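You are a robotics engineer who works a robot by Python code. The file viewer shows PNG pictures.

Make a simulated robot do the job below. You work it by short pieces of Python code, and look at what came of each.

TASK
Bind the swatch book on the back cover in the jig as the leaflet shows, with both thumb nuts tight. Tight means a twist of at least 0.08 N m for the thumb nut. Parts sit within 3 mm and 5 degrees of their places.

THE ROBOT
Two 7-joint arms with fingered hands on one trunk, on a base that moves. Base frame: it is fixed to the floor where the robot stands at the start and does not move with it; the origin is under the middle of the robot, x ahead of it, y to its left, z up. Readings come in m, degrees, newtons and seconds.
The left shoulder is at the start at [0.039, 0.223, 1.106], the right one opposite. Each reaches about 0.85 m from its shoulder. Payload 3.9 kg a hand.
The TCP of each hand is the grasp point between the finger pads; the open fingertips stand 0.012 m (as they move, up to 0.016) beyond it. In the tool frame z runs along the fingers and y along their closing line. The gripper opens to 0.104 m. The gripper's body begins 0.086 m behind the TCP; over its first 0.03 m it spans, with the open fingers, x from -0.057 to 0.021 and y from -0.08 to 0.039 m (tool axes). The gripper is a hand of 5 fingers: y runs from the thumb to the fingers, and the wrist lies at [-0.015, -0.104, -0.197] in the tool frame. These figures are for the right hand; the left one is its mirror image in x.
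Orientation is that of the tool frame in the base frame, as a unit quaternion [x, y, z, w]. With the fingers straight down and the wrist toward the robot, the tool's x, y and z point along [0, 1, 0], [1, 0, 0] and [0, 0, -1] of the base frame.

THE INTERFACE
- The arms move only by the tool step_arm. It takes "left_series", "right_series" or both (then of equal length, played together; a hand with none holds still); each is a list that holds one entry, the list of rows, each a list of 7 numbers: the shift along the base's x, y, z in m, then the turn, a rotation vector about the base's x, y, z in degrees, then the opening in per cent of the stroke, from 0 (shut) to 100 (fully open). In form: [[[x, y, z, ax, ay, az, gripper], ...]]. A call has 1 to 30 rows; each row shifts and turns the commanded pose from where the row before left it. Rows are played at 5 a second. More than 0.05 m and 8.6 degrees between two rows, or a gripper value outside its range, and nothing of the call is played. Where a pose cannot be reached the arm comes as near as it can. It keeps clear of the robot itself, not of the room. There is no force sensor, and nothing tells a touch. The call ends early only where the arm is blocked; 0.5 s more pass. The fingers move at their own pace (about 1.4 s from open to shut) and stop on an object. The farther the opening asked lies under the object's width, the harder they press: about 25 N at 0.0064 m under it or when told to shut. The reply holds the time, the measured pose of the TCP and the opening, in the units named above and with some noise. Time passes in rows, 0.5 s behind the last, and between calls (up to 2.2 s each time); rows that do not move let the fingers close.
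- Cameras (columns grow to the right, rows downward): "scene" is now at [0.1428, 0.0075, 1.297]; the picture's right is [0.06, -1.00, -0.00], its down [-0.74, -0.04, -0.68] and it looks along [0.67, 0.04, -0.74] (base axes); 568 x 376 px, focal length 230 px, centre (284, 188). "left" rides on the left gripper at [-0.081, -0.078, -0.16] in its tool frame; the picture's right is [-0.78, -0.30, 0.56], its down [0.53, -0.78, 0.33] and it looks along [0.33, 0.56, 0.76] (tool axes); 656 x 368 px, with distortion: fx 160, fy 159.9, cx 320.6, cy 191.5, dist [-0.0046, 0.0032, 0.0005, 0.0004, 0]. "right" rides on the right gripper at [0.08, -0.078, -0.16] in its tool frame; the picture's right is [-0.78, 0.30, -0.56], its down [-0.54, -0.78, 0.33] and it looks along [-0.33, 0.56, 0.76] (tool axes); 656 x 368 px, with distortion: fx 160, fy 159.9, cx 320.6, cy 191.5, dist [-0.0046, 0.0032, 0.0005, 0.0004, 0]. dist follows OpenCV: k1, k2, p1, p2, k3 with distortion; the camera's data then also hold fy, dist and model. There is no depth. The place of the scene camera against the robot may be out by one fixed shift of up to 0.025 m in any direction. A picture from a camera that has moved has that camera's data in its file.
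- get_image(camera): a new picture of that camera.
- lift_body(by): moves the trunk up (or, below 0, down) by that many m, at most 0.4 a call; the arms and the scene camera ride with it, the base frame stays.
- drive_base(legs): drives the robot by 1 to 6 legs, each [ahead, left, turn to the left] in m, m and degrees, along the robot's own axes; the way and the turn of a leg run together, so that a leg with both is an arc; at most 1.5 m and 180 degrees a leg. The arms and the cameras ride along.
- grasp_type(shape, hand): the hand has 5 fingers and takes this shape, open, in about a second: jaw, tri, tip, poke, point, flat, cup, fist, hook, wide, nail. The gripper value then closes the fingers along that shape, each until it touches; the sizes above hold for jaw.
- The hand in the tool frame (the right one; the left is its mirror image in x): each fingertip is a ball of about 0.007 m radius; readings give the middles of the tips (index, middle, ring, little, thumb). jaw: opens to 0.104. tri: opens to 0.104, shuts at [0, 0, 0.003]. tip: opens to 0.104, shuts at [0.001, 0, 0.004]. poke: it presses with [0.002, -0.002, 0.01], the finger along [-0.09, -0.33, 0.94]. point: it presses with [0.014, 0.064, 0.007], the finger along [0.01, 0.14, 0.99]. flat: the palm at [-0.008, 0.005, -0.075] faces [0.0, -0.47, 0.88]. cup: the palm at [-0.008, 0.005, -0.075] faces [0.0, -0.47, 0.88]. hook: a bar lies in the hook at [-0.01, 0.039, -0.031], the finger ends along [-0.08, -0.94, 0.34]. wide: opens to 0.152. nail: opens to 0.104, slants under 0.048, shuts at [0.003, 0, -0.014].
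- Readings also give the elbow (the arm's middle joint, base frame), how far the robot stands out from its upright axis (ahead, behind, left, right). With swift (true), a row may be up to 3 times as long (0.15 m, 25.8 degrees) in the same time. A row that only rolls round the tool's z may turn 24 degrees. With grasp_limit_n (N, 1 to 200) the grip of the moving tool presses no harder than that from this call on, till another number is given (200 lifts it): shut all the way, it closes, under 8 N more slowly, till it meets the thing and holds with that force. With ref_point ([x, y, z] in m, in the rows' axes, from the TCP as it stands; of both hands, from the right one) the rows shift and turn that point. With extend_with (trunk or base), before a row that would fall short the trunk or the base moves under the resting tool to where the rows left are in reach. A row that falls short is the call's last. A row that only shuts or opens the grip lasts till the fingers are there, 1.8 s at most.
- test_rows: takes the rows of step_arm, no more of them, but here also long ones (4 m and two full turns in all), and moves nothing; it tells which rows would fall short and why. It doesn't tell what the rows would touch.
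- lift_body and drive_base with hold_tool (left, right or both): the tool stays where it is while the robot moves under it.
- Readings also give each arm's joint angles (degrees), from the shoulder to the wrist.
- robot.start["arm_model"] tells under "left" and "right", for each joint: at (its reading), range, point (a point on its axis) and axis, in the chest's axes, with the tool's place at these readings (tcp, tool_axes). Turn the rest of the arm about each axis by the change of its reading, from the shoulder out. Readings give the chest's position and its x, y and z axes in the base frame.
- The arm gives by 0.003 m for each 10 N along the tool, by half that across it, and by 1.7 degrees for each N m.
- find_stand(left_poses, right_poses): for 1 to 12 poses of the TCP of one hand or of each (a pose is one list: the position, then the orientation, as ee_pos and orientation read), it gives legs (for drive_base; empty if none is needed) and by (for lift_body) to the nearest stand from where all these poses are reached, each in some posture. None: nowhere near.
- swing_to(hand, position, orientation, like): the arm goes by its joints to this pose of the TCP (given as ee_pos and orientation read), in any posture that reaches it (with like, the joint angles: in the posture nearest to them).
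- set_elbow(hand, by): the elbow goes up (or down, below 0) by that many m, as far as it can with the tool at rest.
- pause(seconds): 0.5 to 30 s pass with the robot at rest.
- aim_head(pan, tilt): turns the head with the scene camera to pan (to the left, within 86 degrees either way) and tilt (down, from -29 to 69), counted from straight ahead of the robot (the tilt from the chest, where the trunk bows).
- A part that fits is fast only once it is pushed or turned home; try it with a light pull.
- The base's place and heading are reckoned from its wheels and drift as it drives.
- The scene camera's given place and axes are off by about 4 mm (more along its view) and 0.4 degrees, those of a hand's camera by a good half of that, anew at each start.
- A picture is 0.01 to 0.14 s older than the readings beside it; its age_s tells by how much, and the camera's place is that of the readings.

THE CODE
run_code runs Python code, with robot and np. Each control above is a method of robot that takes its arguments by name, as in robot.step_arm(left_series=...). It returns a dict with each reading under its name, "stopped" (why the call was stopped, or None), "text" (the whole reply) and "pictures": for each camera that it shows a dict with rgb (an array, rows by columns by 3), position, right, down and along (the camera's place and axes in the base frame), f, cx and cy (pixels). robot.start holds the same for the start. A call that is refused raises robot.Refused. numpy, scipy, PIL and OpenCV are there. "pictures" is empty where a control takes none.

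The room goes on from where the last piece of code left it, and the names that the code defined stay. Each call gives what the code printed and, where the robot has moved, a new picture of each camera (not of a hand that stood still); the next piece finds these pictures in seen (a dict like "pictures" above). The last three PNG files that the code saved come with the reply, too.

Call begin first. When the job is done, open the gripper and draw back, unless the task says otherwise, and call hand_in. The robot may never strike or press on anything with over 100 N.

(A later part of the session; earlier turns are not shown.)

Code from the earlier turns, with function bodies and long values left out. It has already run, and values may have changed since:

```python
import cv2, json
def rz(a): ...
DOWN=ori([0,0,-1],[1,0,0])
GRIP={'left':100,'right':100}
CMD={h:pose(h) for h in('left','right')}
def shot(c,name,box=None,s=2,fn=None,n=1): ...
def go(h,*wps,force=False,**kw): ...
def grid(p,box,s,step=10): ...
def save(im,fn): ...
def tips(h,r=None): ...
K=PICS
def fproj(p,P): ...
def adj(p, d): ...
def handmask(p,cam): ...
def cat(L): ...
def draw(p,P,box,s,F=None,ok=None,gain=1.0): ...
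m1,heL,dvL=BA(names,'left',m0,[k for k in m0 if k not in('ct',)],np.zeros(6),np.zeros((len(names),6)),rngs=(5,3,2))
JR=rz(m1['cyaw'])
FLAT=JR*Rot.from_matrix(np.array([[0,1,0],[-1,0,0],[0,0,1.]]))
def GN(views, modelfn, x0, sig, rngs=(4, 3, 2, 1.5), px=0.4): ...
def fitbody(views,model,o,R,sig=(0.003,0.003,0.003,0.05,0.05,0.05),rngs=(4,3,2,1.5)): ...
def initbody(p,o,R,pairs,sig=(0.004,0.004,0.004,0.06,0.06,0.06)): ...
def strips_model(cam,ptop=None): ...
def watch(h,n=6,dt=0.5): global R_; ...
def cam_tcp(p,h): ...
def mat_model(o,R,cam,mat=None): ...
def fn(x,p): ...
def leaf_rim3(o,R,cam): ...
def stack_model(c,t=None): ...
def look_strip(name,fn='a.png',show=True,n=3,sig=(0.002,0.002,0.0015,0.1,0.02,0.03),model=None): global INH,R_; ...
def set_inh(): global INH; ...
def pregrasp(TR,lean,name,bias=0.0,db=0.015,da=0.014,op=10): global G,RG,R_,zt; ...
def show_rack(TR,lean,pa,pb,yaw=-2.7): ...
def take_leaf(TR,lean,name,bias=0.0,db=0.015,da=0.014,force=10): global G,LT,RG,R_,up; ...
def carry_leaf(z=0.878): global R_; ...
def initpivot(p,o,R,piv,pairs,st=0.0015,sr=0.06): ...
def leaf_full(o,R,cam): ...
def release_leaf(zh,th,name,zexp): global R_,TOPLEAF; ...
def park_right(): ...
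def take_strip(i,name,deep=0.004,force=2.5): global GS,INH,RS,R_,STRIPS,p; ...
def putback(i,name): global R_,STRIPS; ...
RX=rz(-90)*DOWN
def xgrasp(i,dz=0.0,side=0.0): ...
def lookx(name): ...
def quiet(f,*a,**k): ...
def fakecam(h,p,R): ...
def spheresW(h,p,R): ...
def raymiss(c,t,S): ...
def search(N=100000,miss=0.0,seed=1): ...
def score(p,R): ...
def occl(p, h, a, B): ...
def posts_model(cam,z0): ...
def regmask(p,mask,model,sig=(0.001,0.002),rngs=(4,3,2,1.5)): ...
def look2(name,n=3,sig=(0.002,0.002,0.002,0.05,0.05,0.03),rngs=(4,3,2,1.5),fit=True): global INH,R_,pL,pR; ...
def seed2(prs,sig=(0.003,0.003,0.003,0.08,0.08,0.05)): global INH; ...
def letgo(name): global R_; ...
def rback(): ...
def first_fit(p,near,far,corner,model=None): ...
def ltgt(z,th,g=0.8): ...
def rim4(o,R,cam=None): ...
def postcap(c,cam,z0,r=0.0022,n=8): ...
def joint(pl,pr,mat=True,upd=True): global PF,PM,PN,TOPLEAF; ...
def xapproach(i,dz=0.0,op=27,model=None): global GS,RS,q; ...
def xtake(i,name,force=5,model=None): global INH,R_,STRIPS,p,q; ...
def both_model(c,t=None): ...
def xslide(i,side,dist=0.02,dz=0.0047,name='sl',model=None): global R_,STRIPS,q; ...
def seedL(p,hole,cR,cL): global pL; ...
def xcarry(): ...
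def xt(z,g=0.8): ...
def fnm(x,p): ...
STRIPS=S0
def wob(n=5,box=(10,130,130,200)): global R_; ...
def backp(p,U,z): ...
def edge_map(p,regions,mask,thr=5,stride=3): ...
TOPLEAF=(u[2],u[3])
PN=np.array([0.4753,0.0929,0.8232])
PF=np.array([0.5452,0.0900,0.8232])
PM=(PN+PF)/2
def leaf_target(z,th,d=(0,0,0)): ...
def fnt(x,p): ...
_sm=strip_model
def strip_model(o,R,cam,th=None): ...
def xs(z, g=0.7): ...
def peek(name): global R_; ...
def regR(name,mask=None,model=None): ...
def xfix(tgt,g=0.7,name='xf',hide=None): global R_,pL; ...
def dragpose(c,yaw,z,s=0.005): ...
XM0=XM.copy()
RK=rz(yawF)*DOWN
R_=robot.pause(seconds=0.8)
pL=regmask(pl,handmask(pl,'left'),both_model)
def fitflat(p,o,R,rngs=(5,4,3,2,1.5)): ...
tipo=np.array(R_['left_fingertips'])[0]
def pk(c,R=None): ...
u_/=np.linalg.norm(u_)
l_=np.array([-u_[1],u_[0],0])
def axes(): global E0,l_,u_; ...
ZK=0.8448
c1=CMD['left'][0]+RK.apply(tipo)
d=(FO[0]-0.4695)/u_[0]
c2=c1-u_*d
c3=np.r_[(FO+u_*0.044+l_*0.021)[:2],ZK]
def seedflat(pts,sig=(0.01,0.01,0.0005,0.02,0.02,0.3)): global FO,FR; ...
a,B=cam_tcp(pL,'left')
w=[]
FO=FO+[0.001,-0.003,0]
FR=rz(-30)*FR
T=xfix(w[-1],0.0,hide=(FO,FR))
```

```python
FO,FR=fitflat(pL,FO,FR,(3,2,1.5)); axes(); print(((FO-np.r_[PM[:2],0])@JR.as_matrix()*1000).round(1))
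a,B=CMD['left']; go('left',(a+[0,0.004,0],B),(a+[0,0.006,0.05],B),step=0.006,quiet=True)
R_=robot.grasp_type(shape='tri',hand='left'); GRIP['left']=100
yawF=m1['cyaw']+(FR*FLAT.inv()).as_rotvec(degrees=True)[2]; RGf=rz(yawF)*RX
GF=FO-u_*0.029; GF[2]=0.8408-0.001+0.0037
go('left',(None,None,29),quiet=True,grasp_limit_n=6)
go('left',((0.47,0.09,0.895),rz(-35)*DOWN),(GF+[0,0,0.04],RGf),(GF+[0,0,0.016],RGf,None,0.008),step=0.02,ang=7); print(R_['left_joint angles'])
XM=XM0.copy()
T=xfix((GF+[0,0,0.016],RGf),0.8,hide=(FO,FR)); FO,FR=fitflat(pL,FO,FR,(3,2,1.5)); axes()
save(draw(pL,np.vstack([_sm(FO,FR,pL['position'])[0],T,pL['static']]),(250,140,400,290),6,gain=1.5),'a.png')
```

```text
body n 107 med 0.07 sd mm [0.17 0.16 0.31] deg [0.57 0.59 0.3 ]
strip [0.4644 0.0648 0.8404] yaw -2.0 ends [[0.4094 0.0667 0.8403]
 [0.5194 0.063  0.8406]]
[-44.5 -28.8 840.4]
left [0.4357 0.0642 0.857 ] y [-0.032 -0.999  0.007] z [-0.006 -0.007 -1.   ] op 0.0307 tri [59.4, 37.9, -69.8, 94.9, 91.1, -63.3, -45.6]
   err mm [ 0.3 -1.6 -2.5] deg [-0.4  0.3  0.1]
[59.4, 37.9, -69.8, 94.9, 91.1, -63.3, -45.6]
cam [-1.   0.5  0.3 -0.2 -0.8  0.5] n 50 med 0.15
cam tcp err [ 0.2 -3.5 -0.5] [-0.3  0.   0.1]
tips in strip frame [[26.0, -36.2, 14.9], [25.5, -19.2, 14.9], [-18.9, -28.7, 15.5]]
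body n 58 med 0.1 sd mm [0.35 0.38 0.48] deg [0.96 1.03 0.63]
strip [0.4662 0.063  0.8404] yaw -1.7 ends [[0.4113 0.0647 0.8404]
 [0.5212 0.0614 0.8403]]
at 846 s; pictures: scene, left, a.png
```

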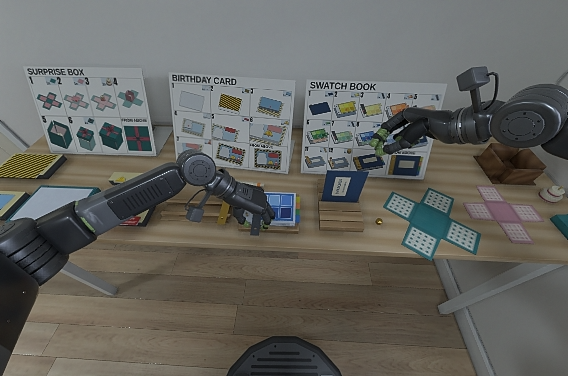

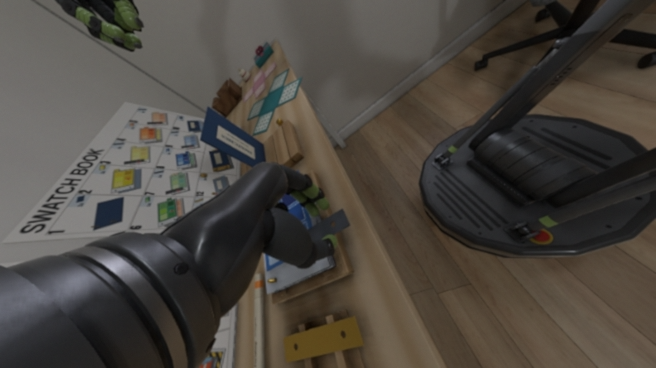

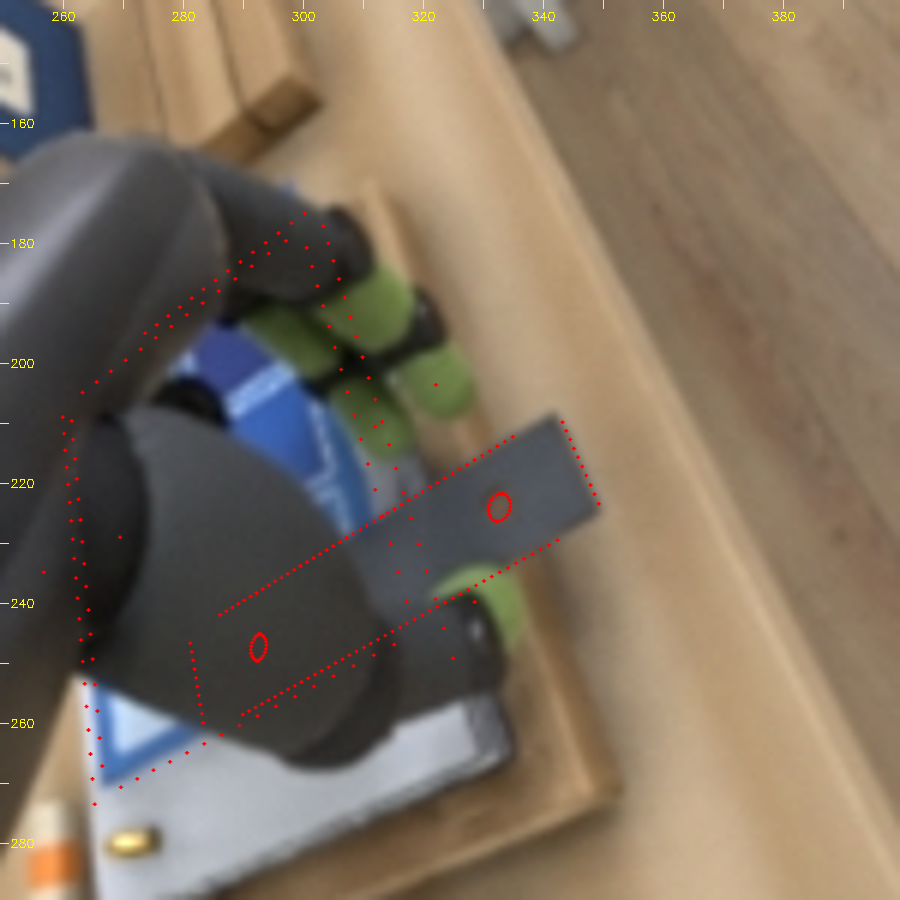

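```python
# update blue leaf pose from the poke view with the brass strip and posts as reference
pl0=K['pk0']; o0,R0=TOPLEAF; m0=handmask(pl0,'left').copy(); m0[150:280,250:336]=1
def fnu(x,p):
    q=adj(p,x[:6]); o=o0+[x[6],x[7],0]; R=rz(np.degrees(x[8]))*R0; c=p['position']
    return (q,*cat([rim4(o,R),mat_model(o,R,c),strips_model(c)]+postcap(PN,c,0.84)+postcap(PF,c,0.84)))
x,C,e,obs=GN([(pl0,m0)],fnu,np.zeros(9),[0.001]*3+[0.002]*3+[0.001,0.001,0.01]); print((x*1000).round(2),np.median(np.abs(e)))
TOPLEAF=(o0+[x[6],x[7],0],rz(np.degrees(x[8]))*R0)
def both_model(c,t=None): return cat([rim4(*TOPLEAF),mat_model(*TOPLEAF,c)]+postcap(PN,c,0.84)+postcap(PF,c,0.84)+([strips_model(c)] if STRIPS else []))
GF0=GF.copy(); T=xfix((GF0+[0,0,0.016],RGf),0.8,hide=(FO,FR),name='ov1'); pA=pL
FO,FR=fitflat(pL,FO,FR,(3,2,1.5)); axes()
save(draw(pL,np.vstack([_sm(FO,FR,pL['position'])[0],T,pL['static']]),(250,190,400,368),5,gain=1.5),'a.png')
shot('right','ovR',n=3); pr=K['ovR']; U=fproj(pr,[FO])[0].astype(int); save(draw(pr,np.vstack([_sm(FO,FR,pr['position'])[0],rim4(*TOPLEAF)[0]]),(U[0]-45,U[1]-45,U[0]+55,U[1]+45),9,gain=1.5),'b.png')
```

```text
[-0.35  0.14  0.02  0.48  0.41  0.04 -0.07 -0.98 -0.02] 0.1274046763485022
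cam [-1.   0.5  0.3 -0.2 -0.9  0.5] n 50 med 0.12
cam tcp err [ 0.2 -3.4 -0.5] [-0.3  0.   0.1]
tips in strip frame [[24.0, -38.2, 14.9], [23.6, -21.2, 14.9], [-20.8, -30.5, 15.5]]
body n 57 med 0.12 sd mm [0.35 0.38 0.48] deg [0.96 1.02 0.63]
strip [0.4662 0.0628 0.8402] yaw -1.7 ends [[0.4112 0.0645 0.8402]
 [0.5212 0.0612 0.8402]]
at 847 s; pictures: scene, a.png, b.png
```

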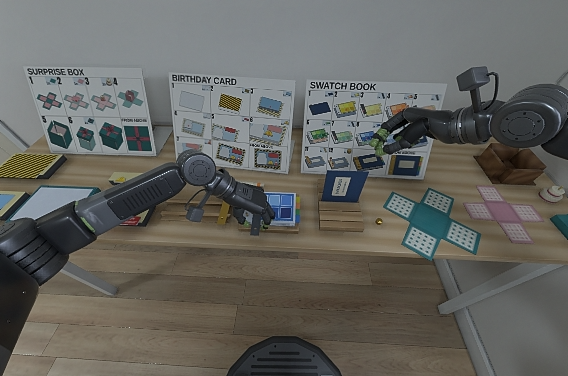

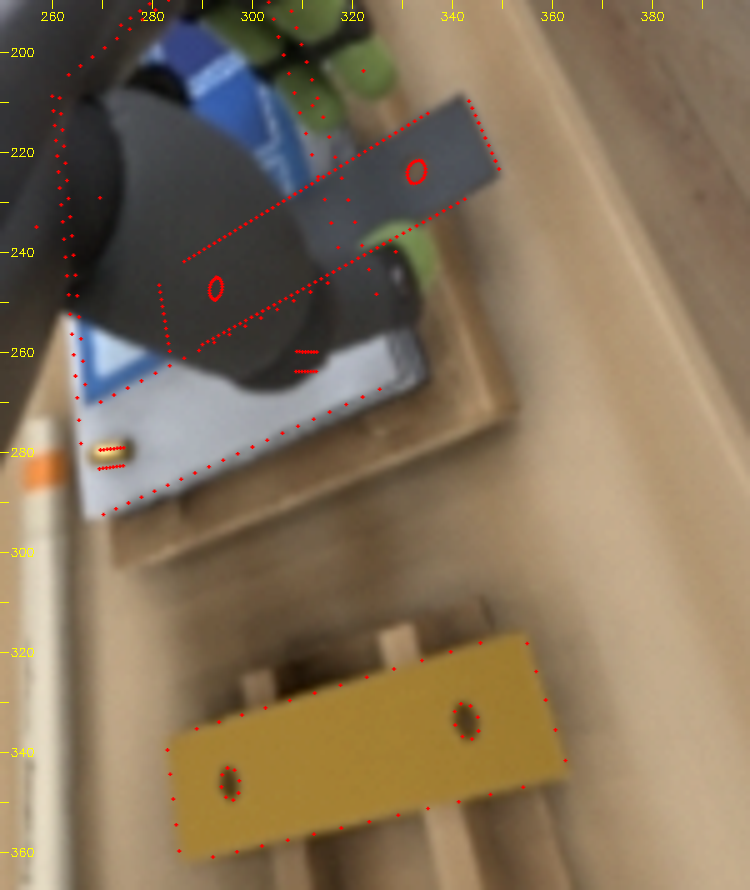

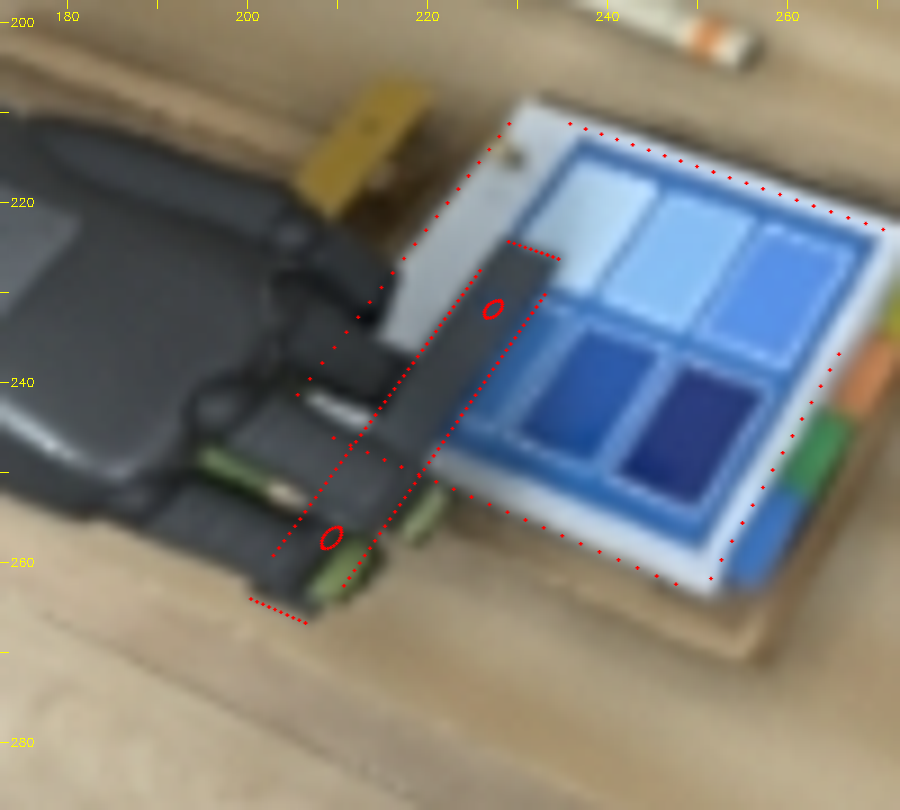

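```python
FO=np.array([0.4656,0.0633,0.8412]); FR=rz(-1.9-m1['cyaw'])*FLAT; axes(); RGf=rz(-1.9)*RX
GF=FO-u_*0.0305; GF[2]=0.8402+0.0037
go('left',(GF+[0,0,0.011],RGf),step=0.003,quiet=True); T=xfix((GF+[0,0,0.011],RGf),0.7,hide=(FO,FR),name='ov2')
go('left',(GF,RGf),step=0.003,quiet=True); T=xfix((GF,RGf),0.7,hide=(FO,FR),name='ov3'); print(T[[0,1,4]])
save(draw(pL,np.vstack([_sm(FO,FR,pL['position'])[0],T,pL['static']]),(270,170,370,270),9,gain=1.6),'a.png')
```

```text
cam [-0.5  1.  -0.3 -0.6 -0.3  0.6] n 50 med 0.16
cam tcp err [-0.7 -1.1  0.6] [-0.2  0.1  0.1]
tips in strip frame [[23.6, -38.7, 10.7], [23.1, -21.7, 10.7], [-21.3, -31.2, 11.1]]
cam [-0.8  0.1  1.   0.1 -0.8 -0.4] n 47 med 0.15
cam tcp err [-0.   0.5 -0.7] [ 0.1  0.2 -0.2]
tips in strip frame [[21.9, -38.2, -1.7], [21.5, -21.2, -1.8], [-22.9, -30.5, -1.0]]
[[0.4267 0.0427 0.8395]
 [0.4437 0.0425 0.8394]
 [0.4359 0.0872 0.8402]]
at 850 s; pictures: scene, left, a.png
```

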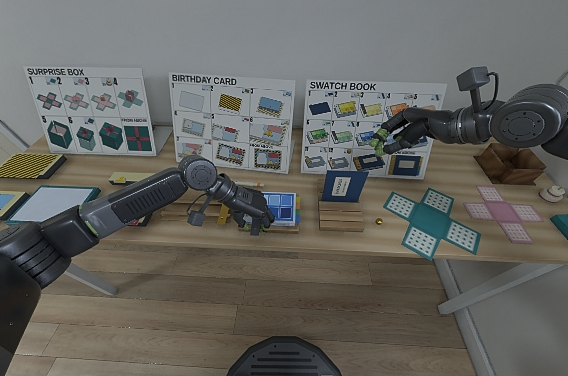

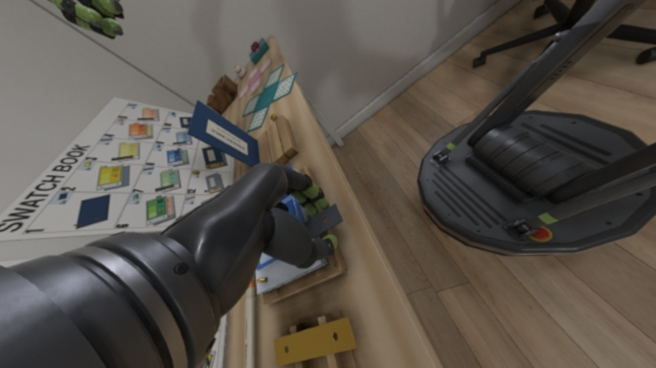

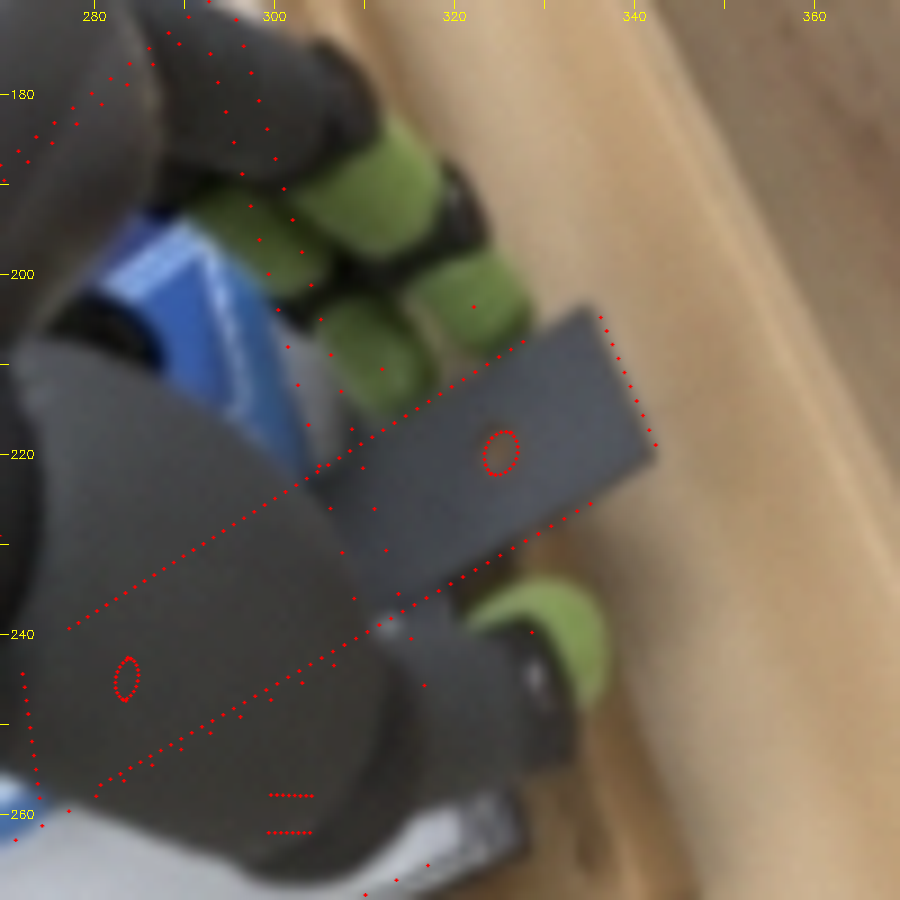

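```python
go('left',(GF-[0,0,0.0003],RGf,25),(None,None,16),grasp_limit_n=6,quiet=True); watch('left',3)
T=xfix((GF,RGf),0.0,hide=(FO,FR),name='ov4'); p0=pL
a0,B0=cam_tcp(p0,'left'); INH=(B0.inv().apply(FO-a0),B0.inv()*FR); print(INH[0])
go('left',(GF+[0,0,0.008],RGf),step=0.0015,quiet=True); watch('left',3); T=xfix((GF+[0,0,0.008],RGf),0.0,hide=(FO,FR),name='ov5'); a,B=cam_tcp(pL,'left')
save(np.hstack([draw(p0,_sm(FO,FR,p0['position'])[0],(280,180,360,260),9,gain=1.7),draw(pL,_sm(a+B.apply(INH[0]),B*INH[1],pL['position'])[0],(280,180,360,260),9,gain=1.7)]),'a.png')
shot('right','ovR2',n=3); pr=K['ovR2']; U=fproj(pr,[FO])[0].astype(int); save(draw(pr,_sm(a+B.apply(INH[0]),B*INH[1],pr['position'])[0],(U[0]-45,U[1]-45,U[0]+55,U[1]+45),9,gain=1.5),'b.png')
```

```text
[ -9.   12.8   2.8   9.4  11.7   2.6  -0.7 -10.1   1.3] 0.0156
[ -7.8  16.1   3.9   9.   14.7   4.2   0.6 -13.8   3.5] 0.0144
[ -7.8  16.1   3.9   9.   14.7   4.2   0.1 -14.7   3.7] 0.0145
cam [-1.5 -0.1  0.9  0.2 -1.3  0.3] n 46 med 0.21
cam tcp err [-0.3 -0.2 -0.1] [ 0.1  0.3 -0.2]
tips in strip frame [[16.3, -38.7, -1.3], [14.9, -21.9, -1.7], [-16.1, -30.6, -0.3]]
[ 0.0308 -0.0003  0.0025]
[ -7.8  16.1   3.9   9.   14.7   4.2   0.1 -16.3   2.9] 0.015
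[ -7.8  16.1   3.9   9.   14.7   4.2   0.1 -16.3   2.9] 0.015
[ -7.8  16.1   3.9   9.   14.7   4.2   0.1 -16.3   2.9] 0.015
cam [-0.6  0.1  0.  -0.4 -0.9  0.1] n 50 med 0.15
cam tcp err [-0.  -0.3 -0.7] [ 0.2  0.2 -0.2]
tips in strip frame [[16.4, -38.4, 6.1], [15.0, -21.6, 5.8], [-16.0, -30.3, 7.2]]
at 858 s; pictures: scene, left, a.png, b.png
```

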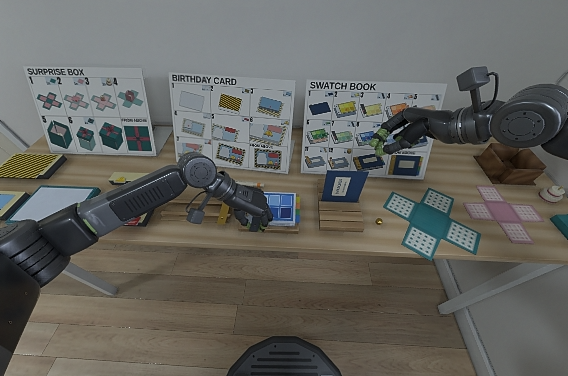

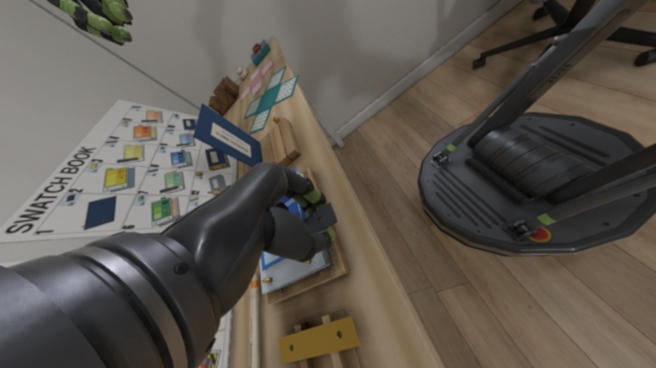

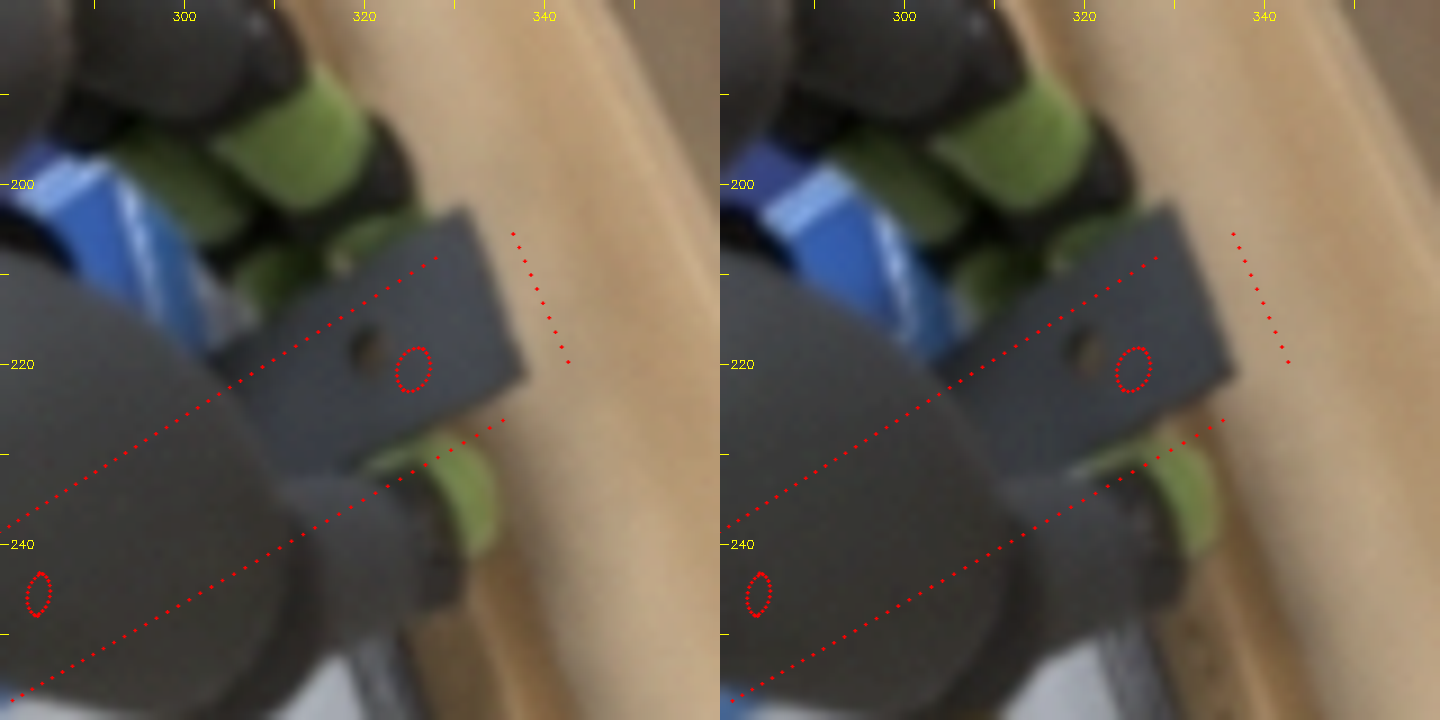

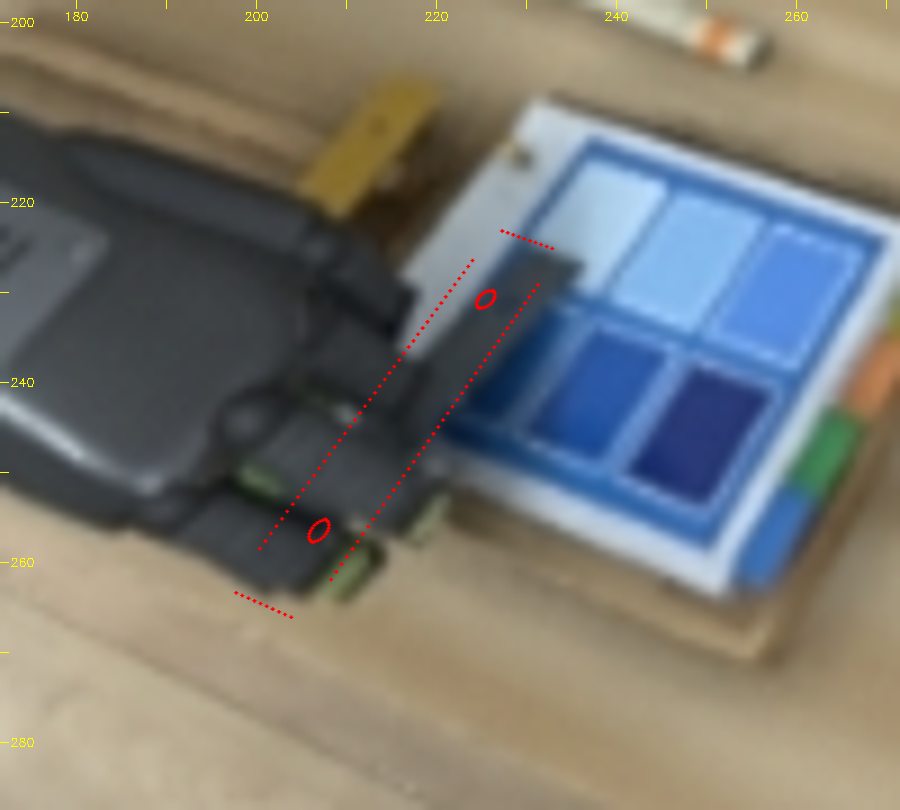

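```python
go('left',(GF+[0.001,0,0.002],RGf),(GF+[0.001,0,-0.003],RGf),step=0.002,quiet=True)
go('left',(None,None,20),(None,None,24),(None,None,28),(None,None,32),quiet=True); R_=robot.pause(seconds=0.7)
T=xfix((GF+[0.001,0,-0.003],RGf),0.0,hide=(FO,FR),name='ov6'); pA=pL
save(draw(pL,np.vstack([_sm(FO,FR,pL['position'])[0],T]),(270,170,370,270),9,gain=1.6),'a.png')
```

```text
cam [-0.7  0.8  0.7 -0.1 -0.4  0. ] n 45 med 0.17
cam tcp err [-0.5 -1.  -0.3] [ 0.1  0.2 -0.2]
tips in strip frame [[25.0, -39.4, -4.4], [24.8, -22.0, -4.9], [-24.3, -30.1, -3.4]]
at 863 s; pictures: scene, left, a.png
```

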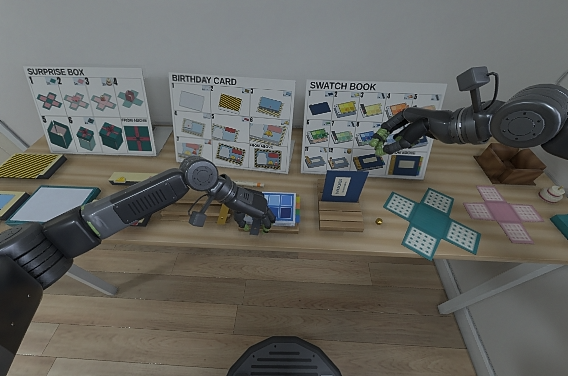

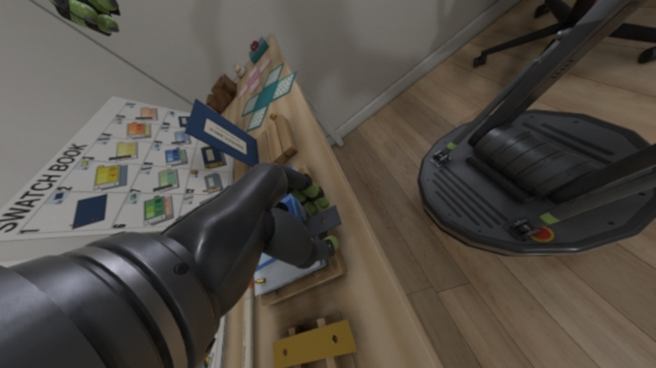

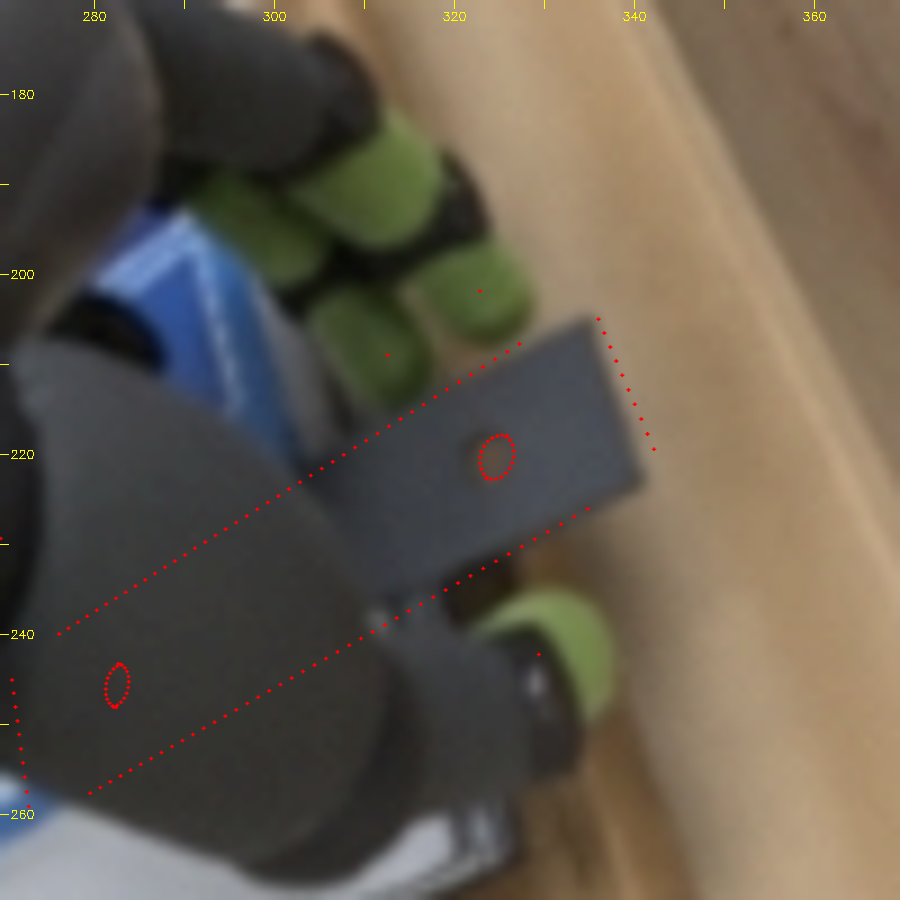

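```python
a,B=CMD['left']; go('left',(a,B,37),(a+[0,0,0.035],B),step=0.005,quiet=True)
FR=rz(-5)*FR; FO=FO+[0.001,-0.0025,0]
views=[]
for nm,tg in (('va',((0.50,0.075,0.875),RGf)),('vb',((0.50,0.095,0.878),rz(25)*DOWN))):
    go('left',tg,step=0.02,ang=7,quiet=True); R_=robot.pause(seconds=0.8); shot('left',nm,n=4); pl=K[nm]
    m=handmask(pl,'left').copy(); cv2.fillPoly(m,[np.array([(250,150),(290,150),(335,190),(333,215),(340,235),(340,280),(250,280)],np.int32)],1); m1_=m.copy()
    cv2.fillConvexPoly(m1_,cv2.convexHull(fproj(pl,FO+FR.apply([[sx*0.016,sy*0.058,0] for sx in(-1,1) for sy in(-1,1)])).astype(np.int32)),1)
    views.append((regmask(pl,m1_,both_model),m))
for th in (0.0013,0.0002):
    mod=lambda o,R,c:_sm(o,R,c,th)
    o,R=fitbody(views,mod,FO,FR,sig=(0.004,0.004,0.003,0.05,0.05,0.1),rngs=(7,5,4,3,2,1.5))
    print(th,o,(R*FLAT.inv()).as_rotvec(degrees=True),o+R.apply([[0,-0.055,0],[0,-0.03,0],[0,0.055,0]]))
FO,FR=o,R; axes()
save(np.hstack([draw(v[0],np.vstack([mod(o,R,v[0]['position'])[0],v[0]['static']]),(300,150,450,368),4.5,gain=1.5) for v in views]),'a.png')
```

```text
cam [-0.5  1.1  0.7  0.5  0.2  5.8] n 104 med 0.26
cam [-1.1  1.8  0.  -0.4 -0.8  0.5] n 112 med 0.14
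body n 237 med 0.14 sd mm [0.07 0.05 0.14] deg [0.62 0.29 0.11]
0.0013 [0.4653 0.061  0.8411] [ 0.9223  0.0904 -4.0174] [[0.4107 0.0675 0.8412]
 [0.4355 0.0645 0.8411]
 [0.5199 0.0545 0.8409]]
body n 241 med 0.17 sd mm [0.07 0.05 0.13] deg [0.56 0.27 0.11]
0.0002 [0.4652 0.0609 0.8408] [ 0.9995 -0.0123 -4.0859] [[0.4106 0.0675 0.8408]
 [0.4354 0.0645 0.8408]
 [0.5198 0.0544 0.8407]]
at 872 s; pictures: scene, left, a.png
```

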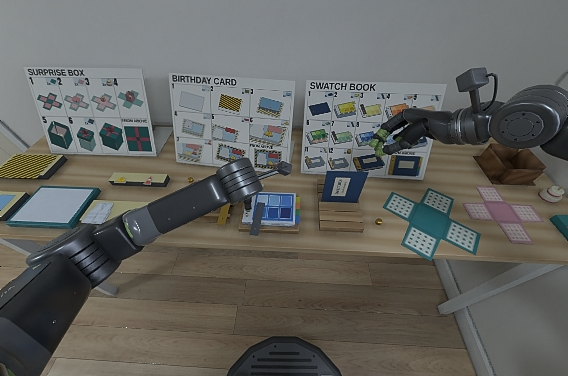

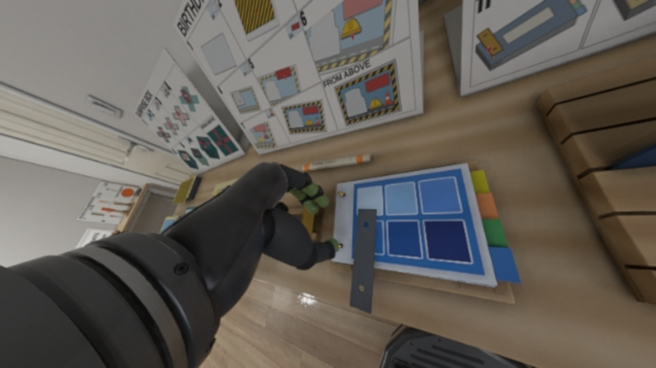

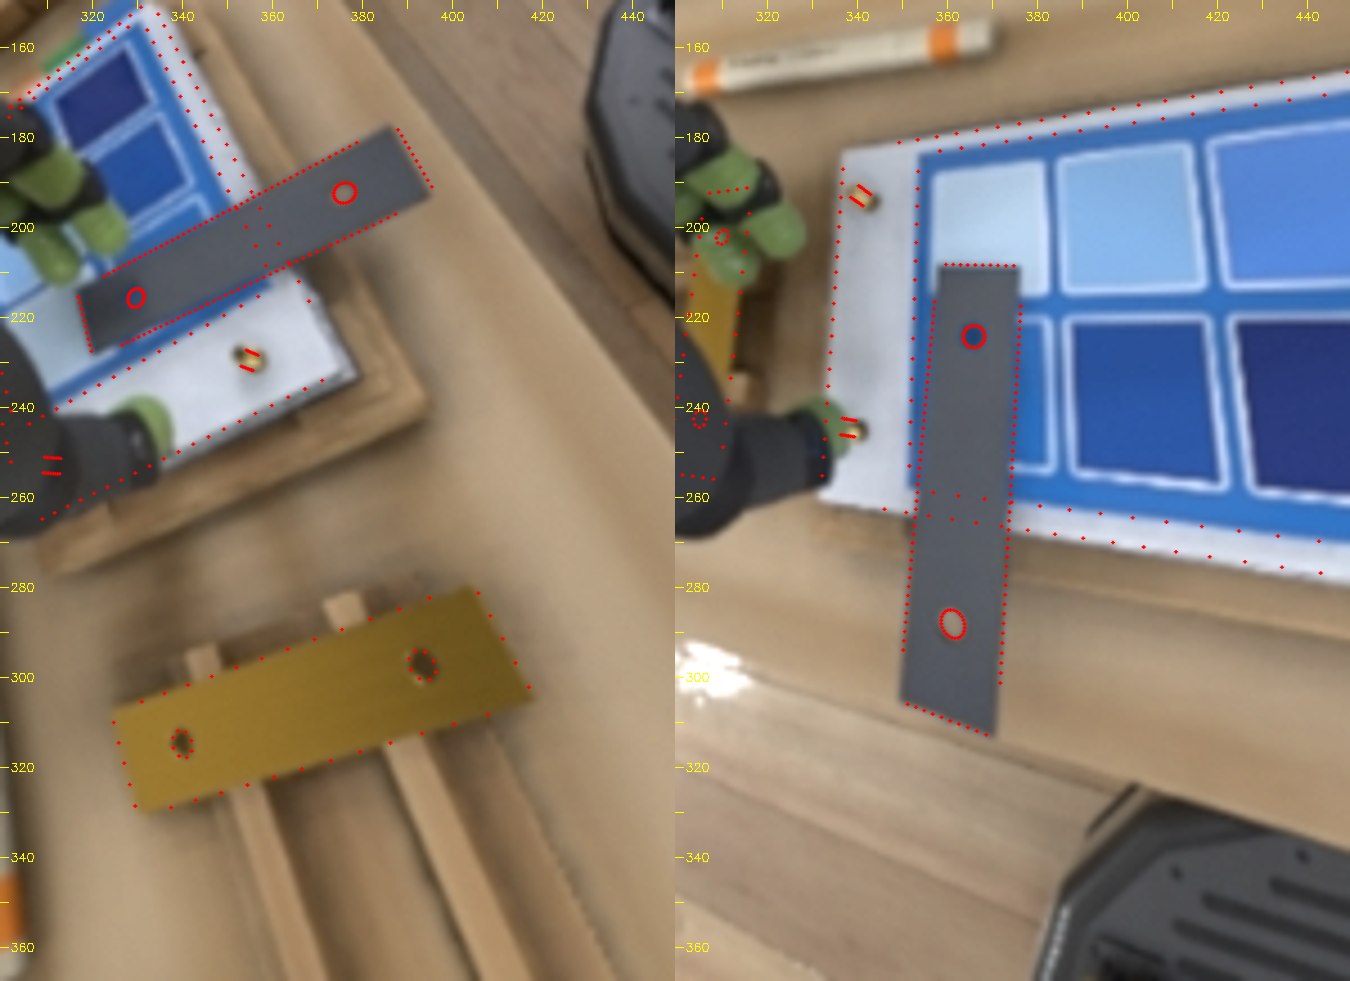

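```python
yawF=m1['cyaw']+(FR*FLAT.inv()).as_rotvec(degrees=True)[2]; FR=rz(yawF-m1['cyaw'])*FLAT; axes(); RGf=rz(yawF)*RX
GF=FO-u_*0.0305; GF[2]=0.8408+0.0002+0.0037; print(GF,yawF)
go('left',((0.47,0.085,0.885),rz(-40)*DOWN,28),(GF+[0,0,0.035],RGf),(GF+[0,0,0.014],RGf,None,0.008),step=0.02,ang=7,quiet=True,grasp_limit_n=3.5)
T=xfix((GF+[0,0,0.014],RGf),0.8,hide=(FO,FR),name='ov7')
go('left',(GF+[0,0,0.010],RGf),step=0.003,quiet=True); T=xfix((GF+[0,0,0.010],RGf),0.7,hide=(FO,FR),name='ov7')
go('left',(GF,RGf),step=0.003,quiet=True); T=xfix((GF,RGf),0.7,hide=(FO,FR),name='ov8')
go('left',(GF,RGf,24),quiet=True); T=xfix((GF,RGf),0.0,hide=(FO,FR),name='ov8')
save(draw(pL,np.vstack([_sm(FO,FR,pL['position'])[0],T,pL['static']]),(270,170,370,270),9,gain=1.6),'a.png')
```

```text
[0.4349 0.0646 0.8447] -6.825772263058711
cam [-0.5  0.4 -0.2 -1.1 -0.9 -0.3] n 49 med 0.2
cam tcp err [-1.1  0.4 -0.3] [0.1 0.  0.1]
tips in strip frame [[21.1, -41.2, 13.3], [21.3, -23.9, 13.3], [-23.6, -31.7, 14.6]]
cam [-1.   0.8 -0.1 -0.2 -0.3  1. ] n 48 med 0.17
cam tcp err [-0.8 -0.2  0.3] [0.1 0.1 0.2]
tips in strip frame [[21.6, -40.8, 9.9], [21.8, -23.5, 9.9], [-23.1, -31.5, 11.3]]
cam [-0.7 -0.9  1.   0.8 -0.8 -0.1] n 45 med 0.13
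cam tcp err [-0.4  1.1  0.3] [-0.1  0.1  0.1]
tips in strip frame [[20.3, -40.5, 0.0], [20.6, -23.2, 0.0], [-24.3, -31.1, 1.3]]
cam [-1.2  0.4  0.  -0.3 -0.8  0.6] n 45 med 0.18
cam tcp err [-0.2  0.2 -0. ] [ 0.1  0.1 -0.3]
tips in strip frame [[18.7, -40.0, 0.4], [19.9, -23.1, 0.2], [-21.2, -30.7, 0.8]]
at 883 s; pictures: scene, left, a.png
```

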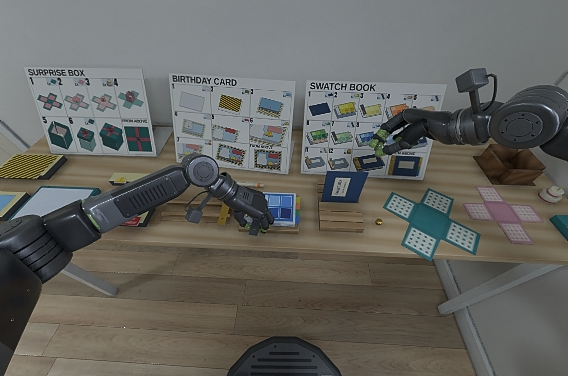

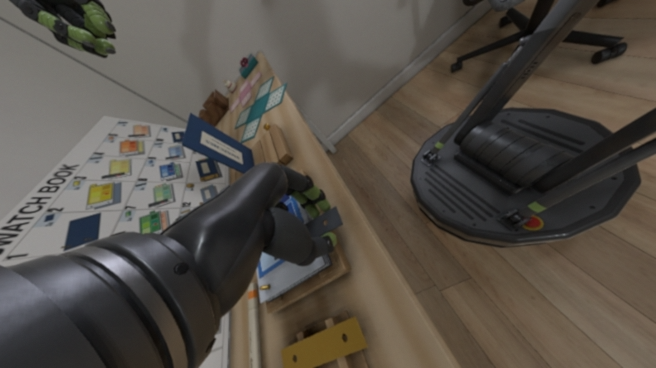

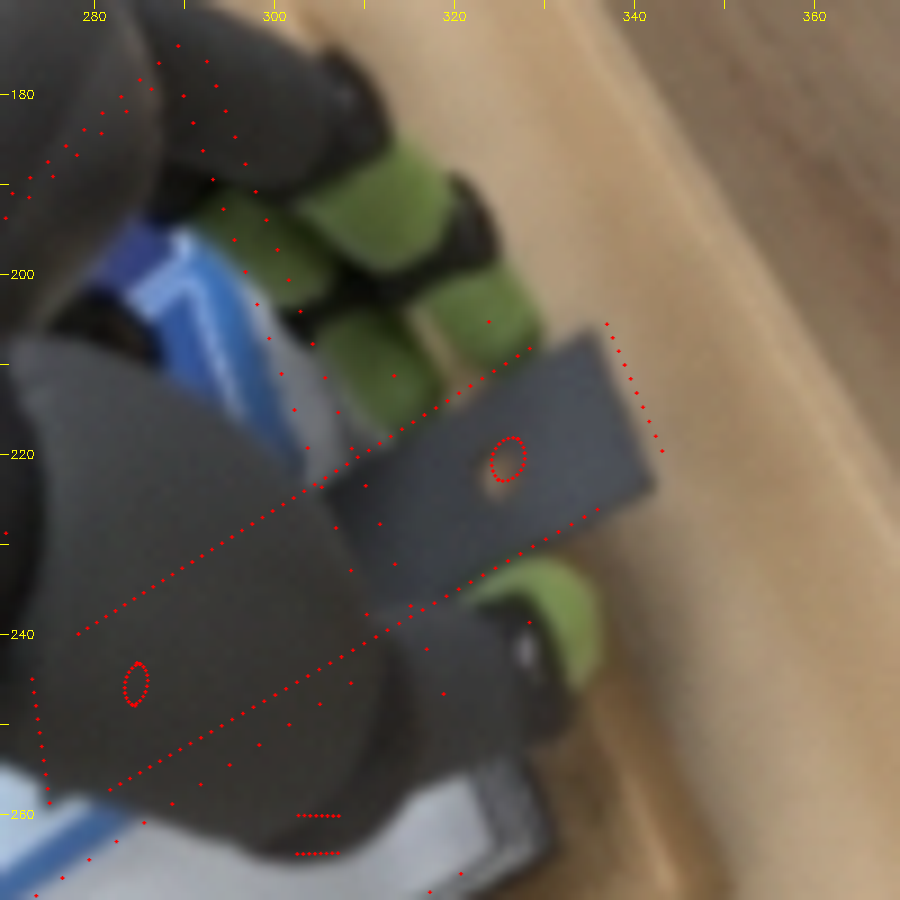

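```python
import inspect
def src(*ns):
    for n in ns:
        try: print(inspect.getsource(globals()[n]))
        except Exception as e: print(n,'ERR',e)
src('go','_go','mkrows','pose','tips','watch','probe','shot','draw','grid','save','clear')
```

```text
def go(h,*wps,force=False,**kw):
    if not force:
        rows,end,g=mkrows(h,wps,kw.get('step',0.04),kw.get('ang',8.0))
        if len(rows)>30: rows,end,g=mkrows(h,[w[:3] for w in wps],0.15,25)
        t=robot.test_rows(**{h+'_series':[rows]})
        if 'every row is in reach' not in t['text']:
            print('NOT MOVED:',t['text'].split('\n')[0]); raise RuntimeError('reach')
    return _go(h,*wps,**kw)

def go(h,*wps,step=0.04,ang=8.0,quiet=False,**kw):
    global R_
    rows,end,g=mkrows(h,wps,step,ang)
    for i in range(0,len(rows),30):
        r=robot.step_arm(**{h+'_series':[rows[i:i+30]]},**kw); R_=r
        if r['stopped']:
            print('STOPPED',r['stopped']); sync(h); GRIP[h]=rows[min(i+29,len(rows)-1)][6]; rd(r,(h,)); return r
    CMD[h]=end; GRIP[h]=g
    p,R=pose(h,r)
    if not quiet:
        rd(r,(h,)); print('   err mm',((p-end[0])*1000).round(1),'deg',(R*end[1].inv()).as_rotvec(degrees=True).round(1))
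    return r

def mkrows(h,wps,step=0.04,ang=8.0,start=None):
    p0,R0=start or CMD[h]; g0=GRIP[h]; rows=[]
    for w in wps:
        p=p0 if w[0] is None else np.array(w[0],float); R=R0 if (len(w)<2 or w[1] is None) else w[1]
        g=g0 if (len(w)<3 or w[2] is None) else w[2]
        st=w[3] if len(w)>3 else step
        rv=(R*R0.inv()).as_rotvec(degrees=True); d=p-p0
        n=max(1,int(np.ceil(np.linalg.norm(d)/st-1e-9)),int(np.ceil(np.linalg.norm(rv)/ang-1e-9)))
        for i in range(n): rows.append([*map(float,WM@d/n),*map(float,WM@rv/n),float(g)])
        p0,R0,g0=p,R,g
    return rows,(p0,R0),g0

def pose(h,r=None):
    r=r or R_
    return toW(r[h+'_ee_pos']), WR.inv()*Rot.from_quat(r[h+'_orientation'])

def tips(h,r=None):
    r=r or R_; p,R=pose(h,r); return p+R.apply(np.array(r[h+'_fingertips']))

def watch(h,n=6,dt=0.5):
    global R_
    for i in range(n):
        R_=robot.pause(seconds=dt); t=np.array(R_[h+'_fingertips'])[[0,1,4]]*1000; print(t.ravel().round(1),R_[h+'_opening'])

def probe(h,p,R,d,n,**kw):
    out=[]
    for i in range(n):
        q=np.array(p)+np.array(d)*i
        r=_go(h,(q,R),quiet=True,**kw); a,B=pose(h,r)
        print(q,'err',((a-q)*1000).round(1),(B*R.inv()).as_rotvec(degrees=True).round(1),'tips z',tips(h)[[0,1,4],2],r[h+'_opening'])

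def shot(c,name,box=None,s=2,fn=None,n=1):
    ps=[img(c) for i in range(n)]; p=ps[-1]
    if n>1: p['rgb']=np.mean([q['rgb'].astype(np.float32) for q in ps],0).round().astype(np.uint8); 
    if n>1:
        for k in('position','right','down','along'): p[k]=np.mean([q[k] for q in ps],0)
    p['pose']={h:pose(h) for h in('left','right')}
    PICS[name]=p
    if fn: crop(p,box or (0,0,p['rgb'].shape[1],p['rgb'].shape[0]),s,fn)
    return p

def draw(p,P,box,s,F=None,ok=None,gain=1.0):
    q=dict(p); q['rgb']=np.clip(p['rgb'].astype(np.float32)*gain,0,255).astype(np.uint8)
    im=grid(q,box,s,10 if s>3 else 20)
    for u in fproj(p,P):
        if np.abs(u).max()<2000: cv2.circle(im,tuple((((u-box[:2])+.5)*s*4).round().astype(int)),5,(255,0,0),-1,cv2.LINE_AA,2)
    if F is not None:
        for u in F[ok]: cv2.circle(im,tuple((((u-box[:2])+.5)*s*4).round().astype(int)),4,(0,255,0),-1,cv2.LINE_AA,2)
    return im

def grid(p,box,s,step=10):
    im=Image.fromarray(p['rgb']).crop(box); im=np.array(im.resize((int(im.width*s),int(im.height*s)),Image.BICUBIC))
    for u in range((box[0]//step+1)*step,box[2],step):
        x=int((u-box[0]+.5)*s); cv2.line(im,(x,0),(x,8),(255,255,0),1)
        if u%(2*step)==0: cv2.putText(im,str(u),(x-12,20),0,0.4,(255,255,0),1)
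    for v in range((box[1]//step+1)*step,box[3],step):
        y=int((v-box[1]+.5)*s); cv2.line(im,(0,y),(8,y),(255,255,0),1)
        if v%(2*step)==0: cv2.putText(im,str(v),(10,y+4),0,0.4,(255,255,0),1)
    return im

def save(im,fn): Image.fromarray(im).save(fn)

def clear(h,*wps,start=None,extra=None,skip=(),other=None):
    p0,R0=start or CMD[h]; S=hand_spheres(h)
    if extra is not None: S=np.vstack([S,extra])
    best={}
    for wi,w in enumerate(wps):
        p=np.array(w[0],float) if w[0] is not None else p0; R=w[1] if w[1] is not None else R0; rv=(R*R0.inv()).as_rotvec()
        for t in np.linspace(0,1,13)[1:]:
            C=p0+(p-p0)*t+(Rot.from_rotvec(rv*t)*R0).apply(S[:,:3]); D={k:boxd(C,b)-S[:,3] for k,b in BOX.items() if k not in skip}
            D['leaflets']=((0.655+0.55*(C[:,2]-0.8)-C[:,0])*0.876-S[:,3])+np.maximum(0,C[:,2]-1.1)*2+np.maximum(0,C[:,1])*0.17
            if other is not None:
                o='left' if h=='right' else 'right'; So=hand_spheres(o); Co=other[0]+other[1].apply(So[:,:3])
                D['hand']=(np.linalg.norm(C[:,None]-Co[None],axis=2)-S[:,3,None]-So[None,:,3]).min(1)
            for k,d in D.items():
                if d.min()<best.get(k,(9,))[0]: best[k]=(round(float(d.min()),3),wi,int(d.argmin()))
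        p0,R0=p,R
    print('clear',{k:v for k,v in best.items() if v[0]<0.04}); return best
at 883 s; pictures: none, as the robot has not moved
```

```python
p=shot('left','c0',n=2); s=shot('scene','c0s',n=2)
save(grid(p,(200,100,500,330),3,20),'a.png'); save(grid(s,(130,100,400,300),3.5,20),'b.png')
print(tips('left')[[0,1,4]], R_['left_opening'])
```

```text
[[0.4234 0.0487 0.8392]
 [0.4401 0.0454 0.839 ]
 [0.4374 0.0872 0.8395]] 0.0251
at 883 s; pictures: a.png, b.png
```

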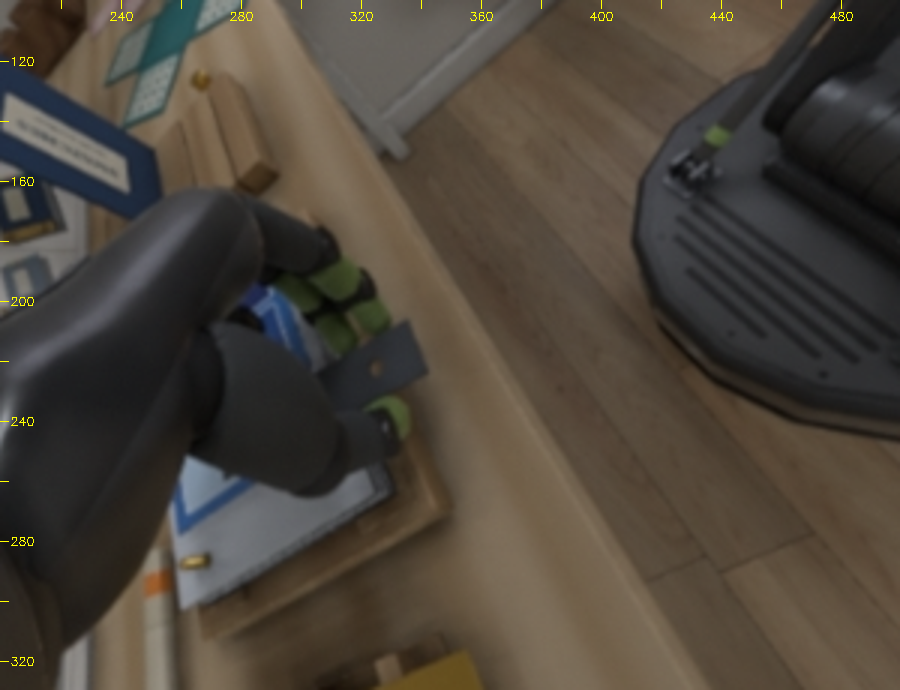

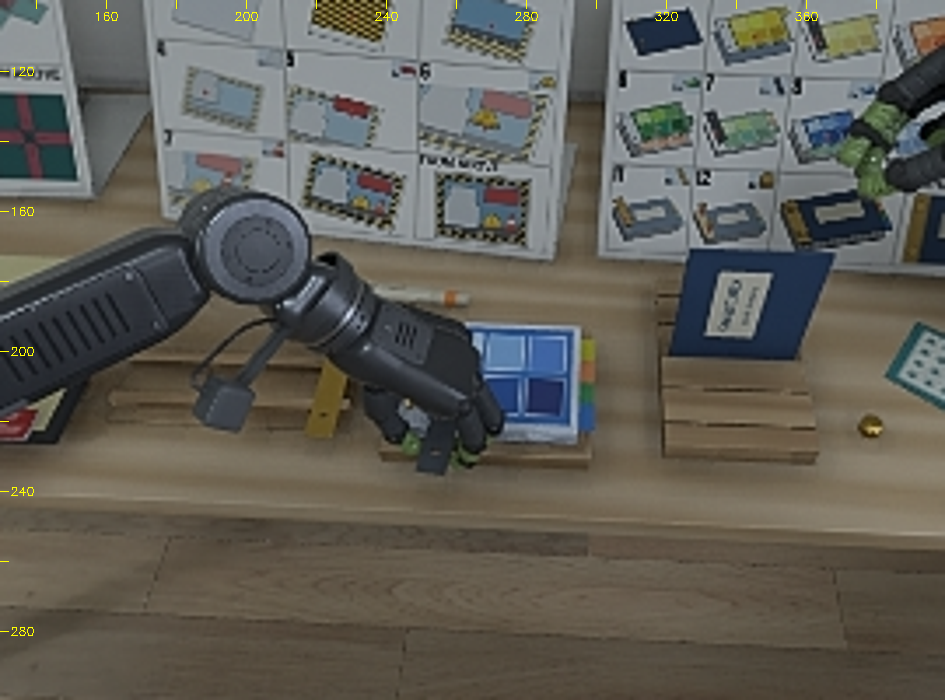

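```python
go('left',(None,None,12),grasp_limit_n=3.5,quiet=True); watch('left',3)
p=shot('left','c1',n=2)
save(np.hstack([grid(K['c0'],(280,170,370,270),6,10),grid(p,(280,170,370,270),6,10)]),'a.png')
```

```text
[ -8.6  16.9   4.1   9.5  16.5   4.3  -0.2 -18.9   3.2] 0.0209
[ -8.6  16.9   4.1   9.5  16.5   4.3  -0.2 -18.9   3.2] 0.0209
[ -8.6  16.9   4.1   9.5  16.5   4.3  -0.2 -18.9   3.2] 0.0209
at 886 s; pictures: scene, left, a.png
```

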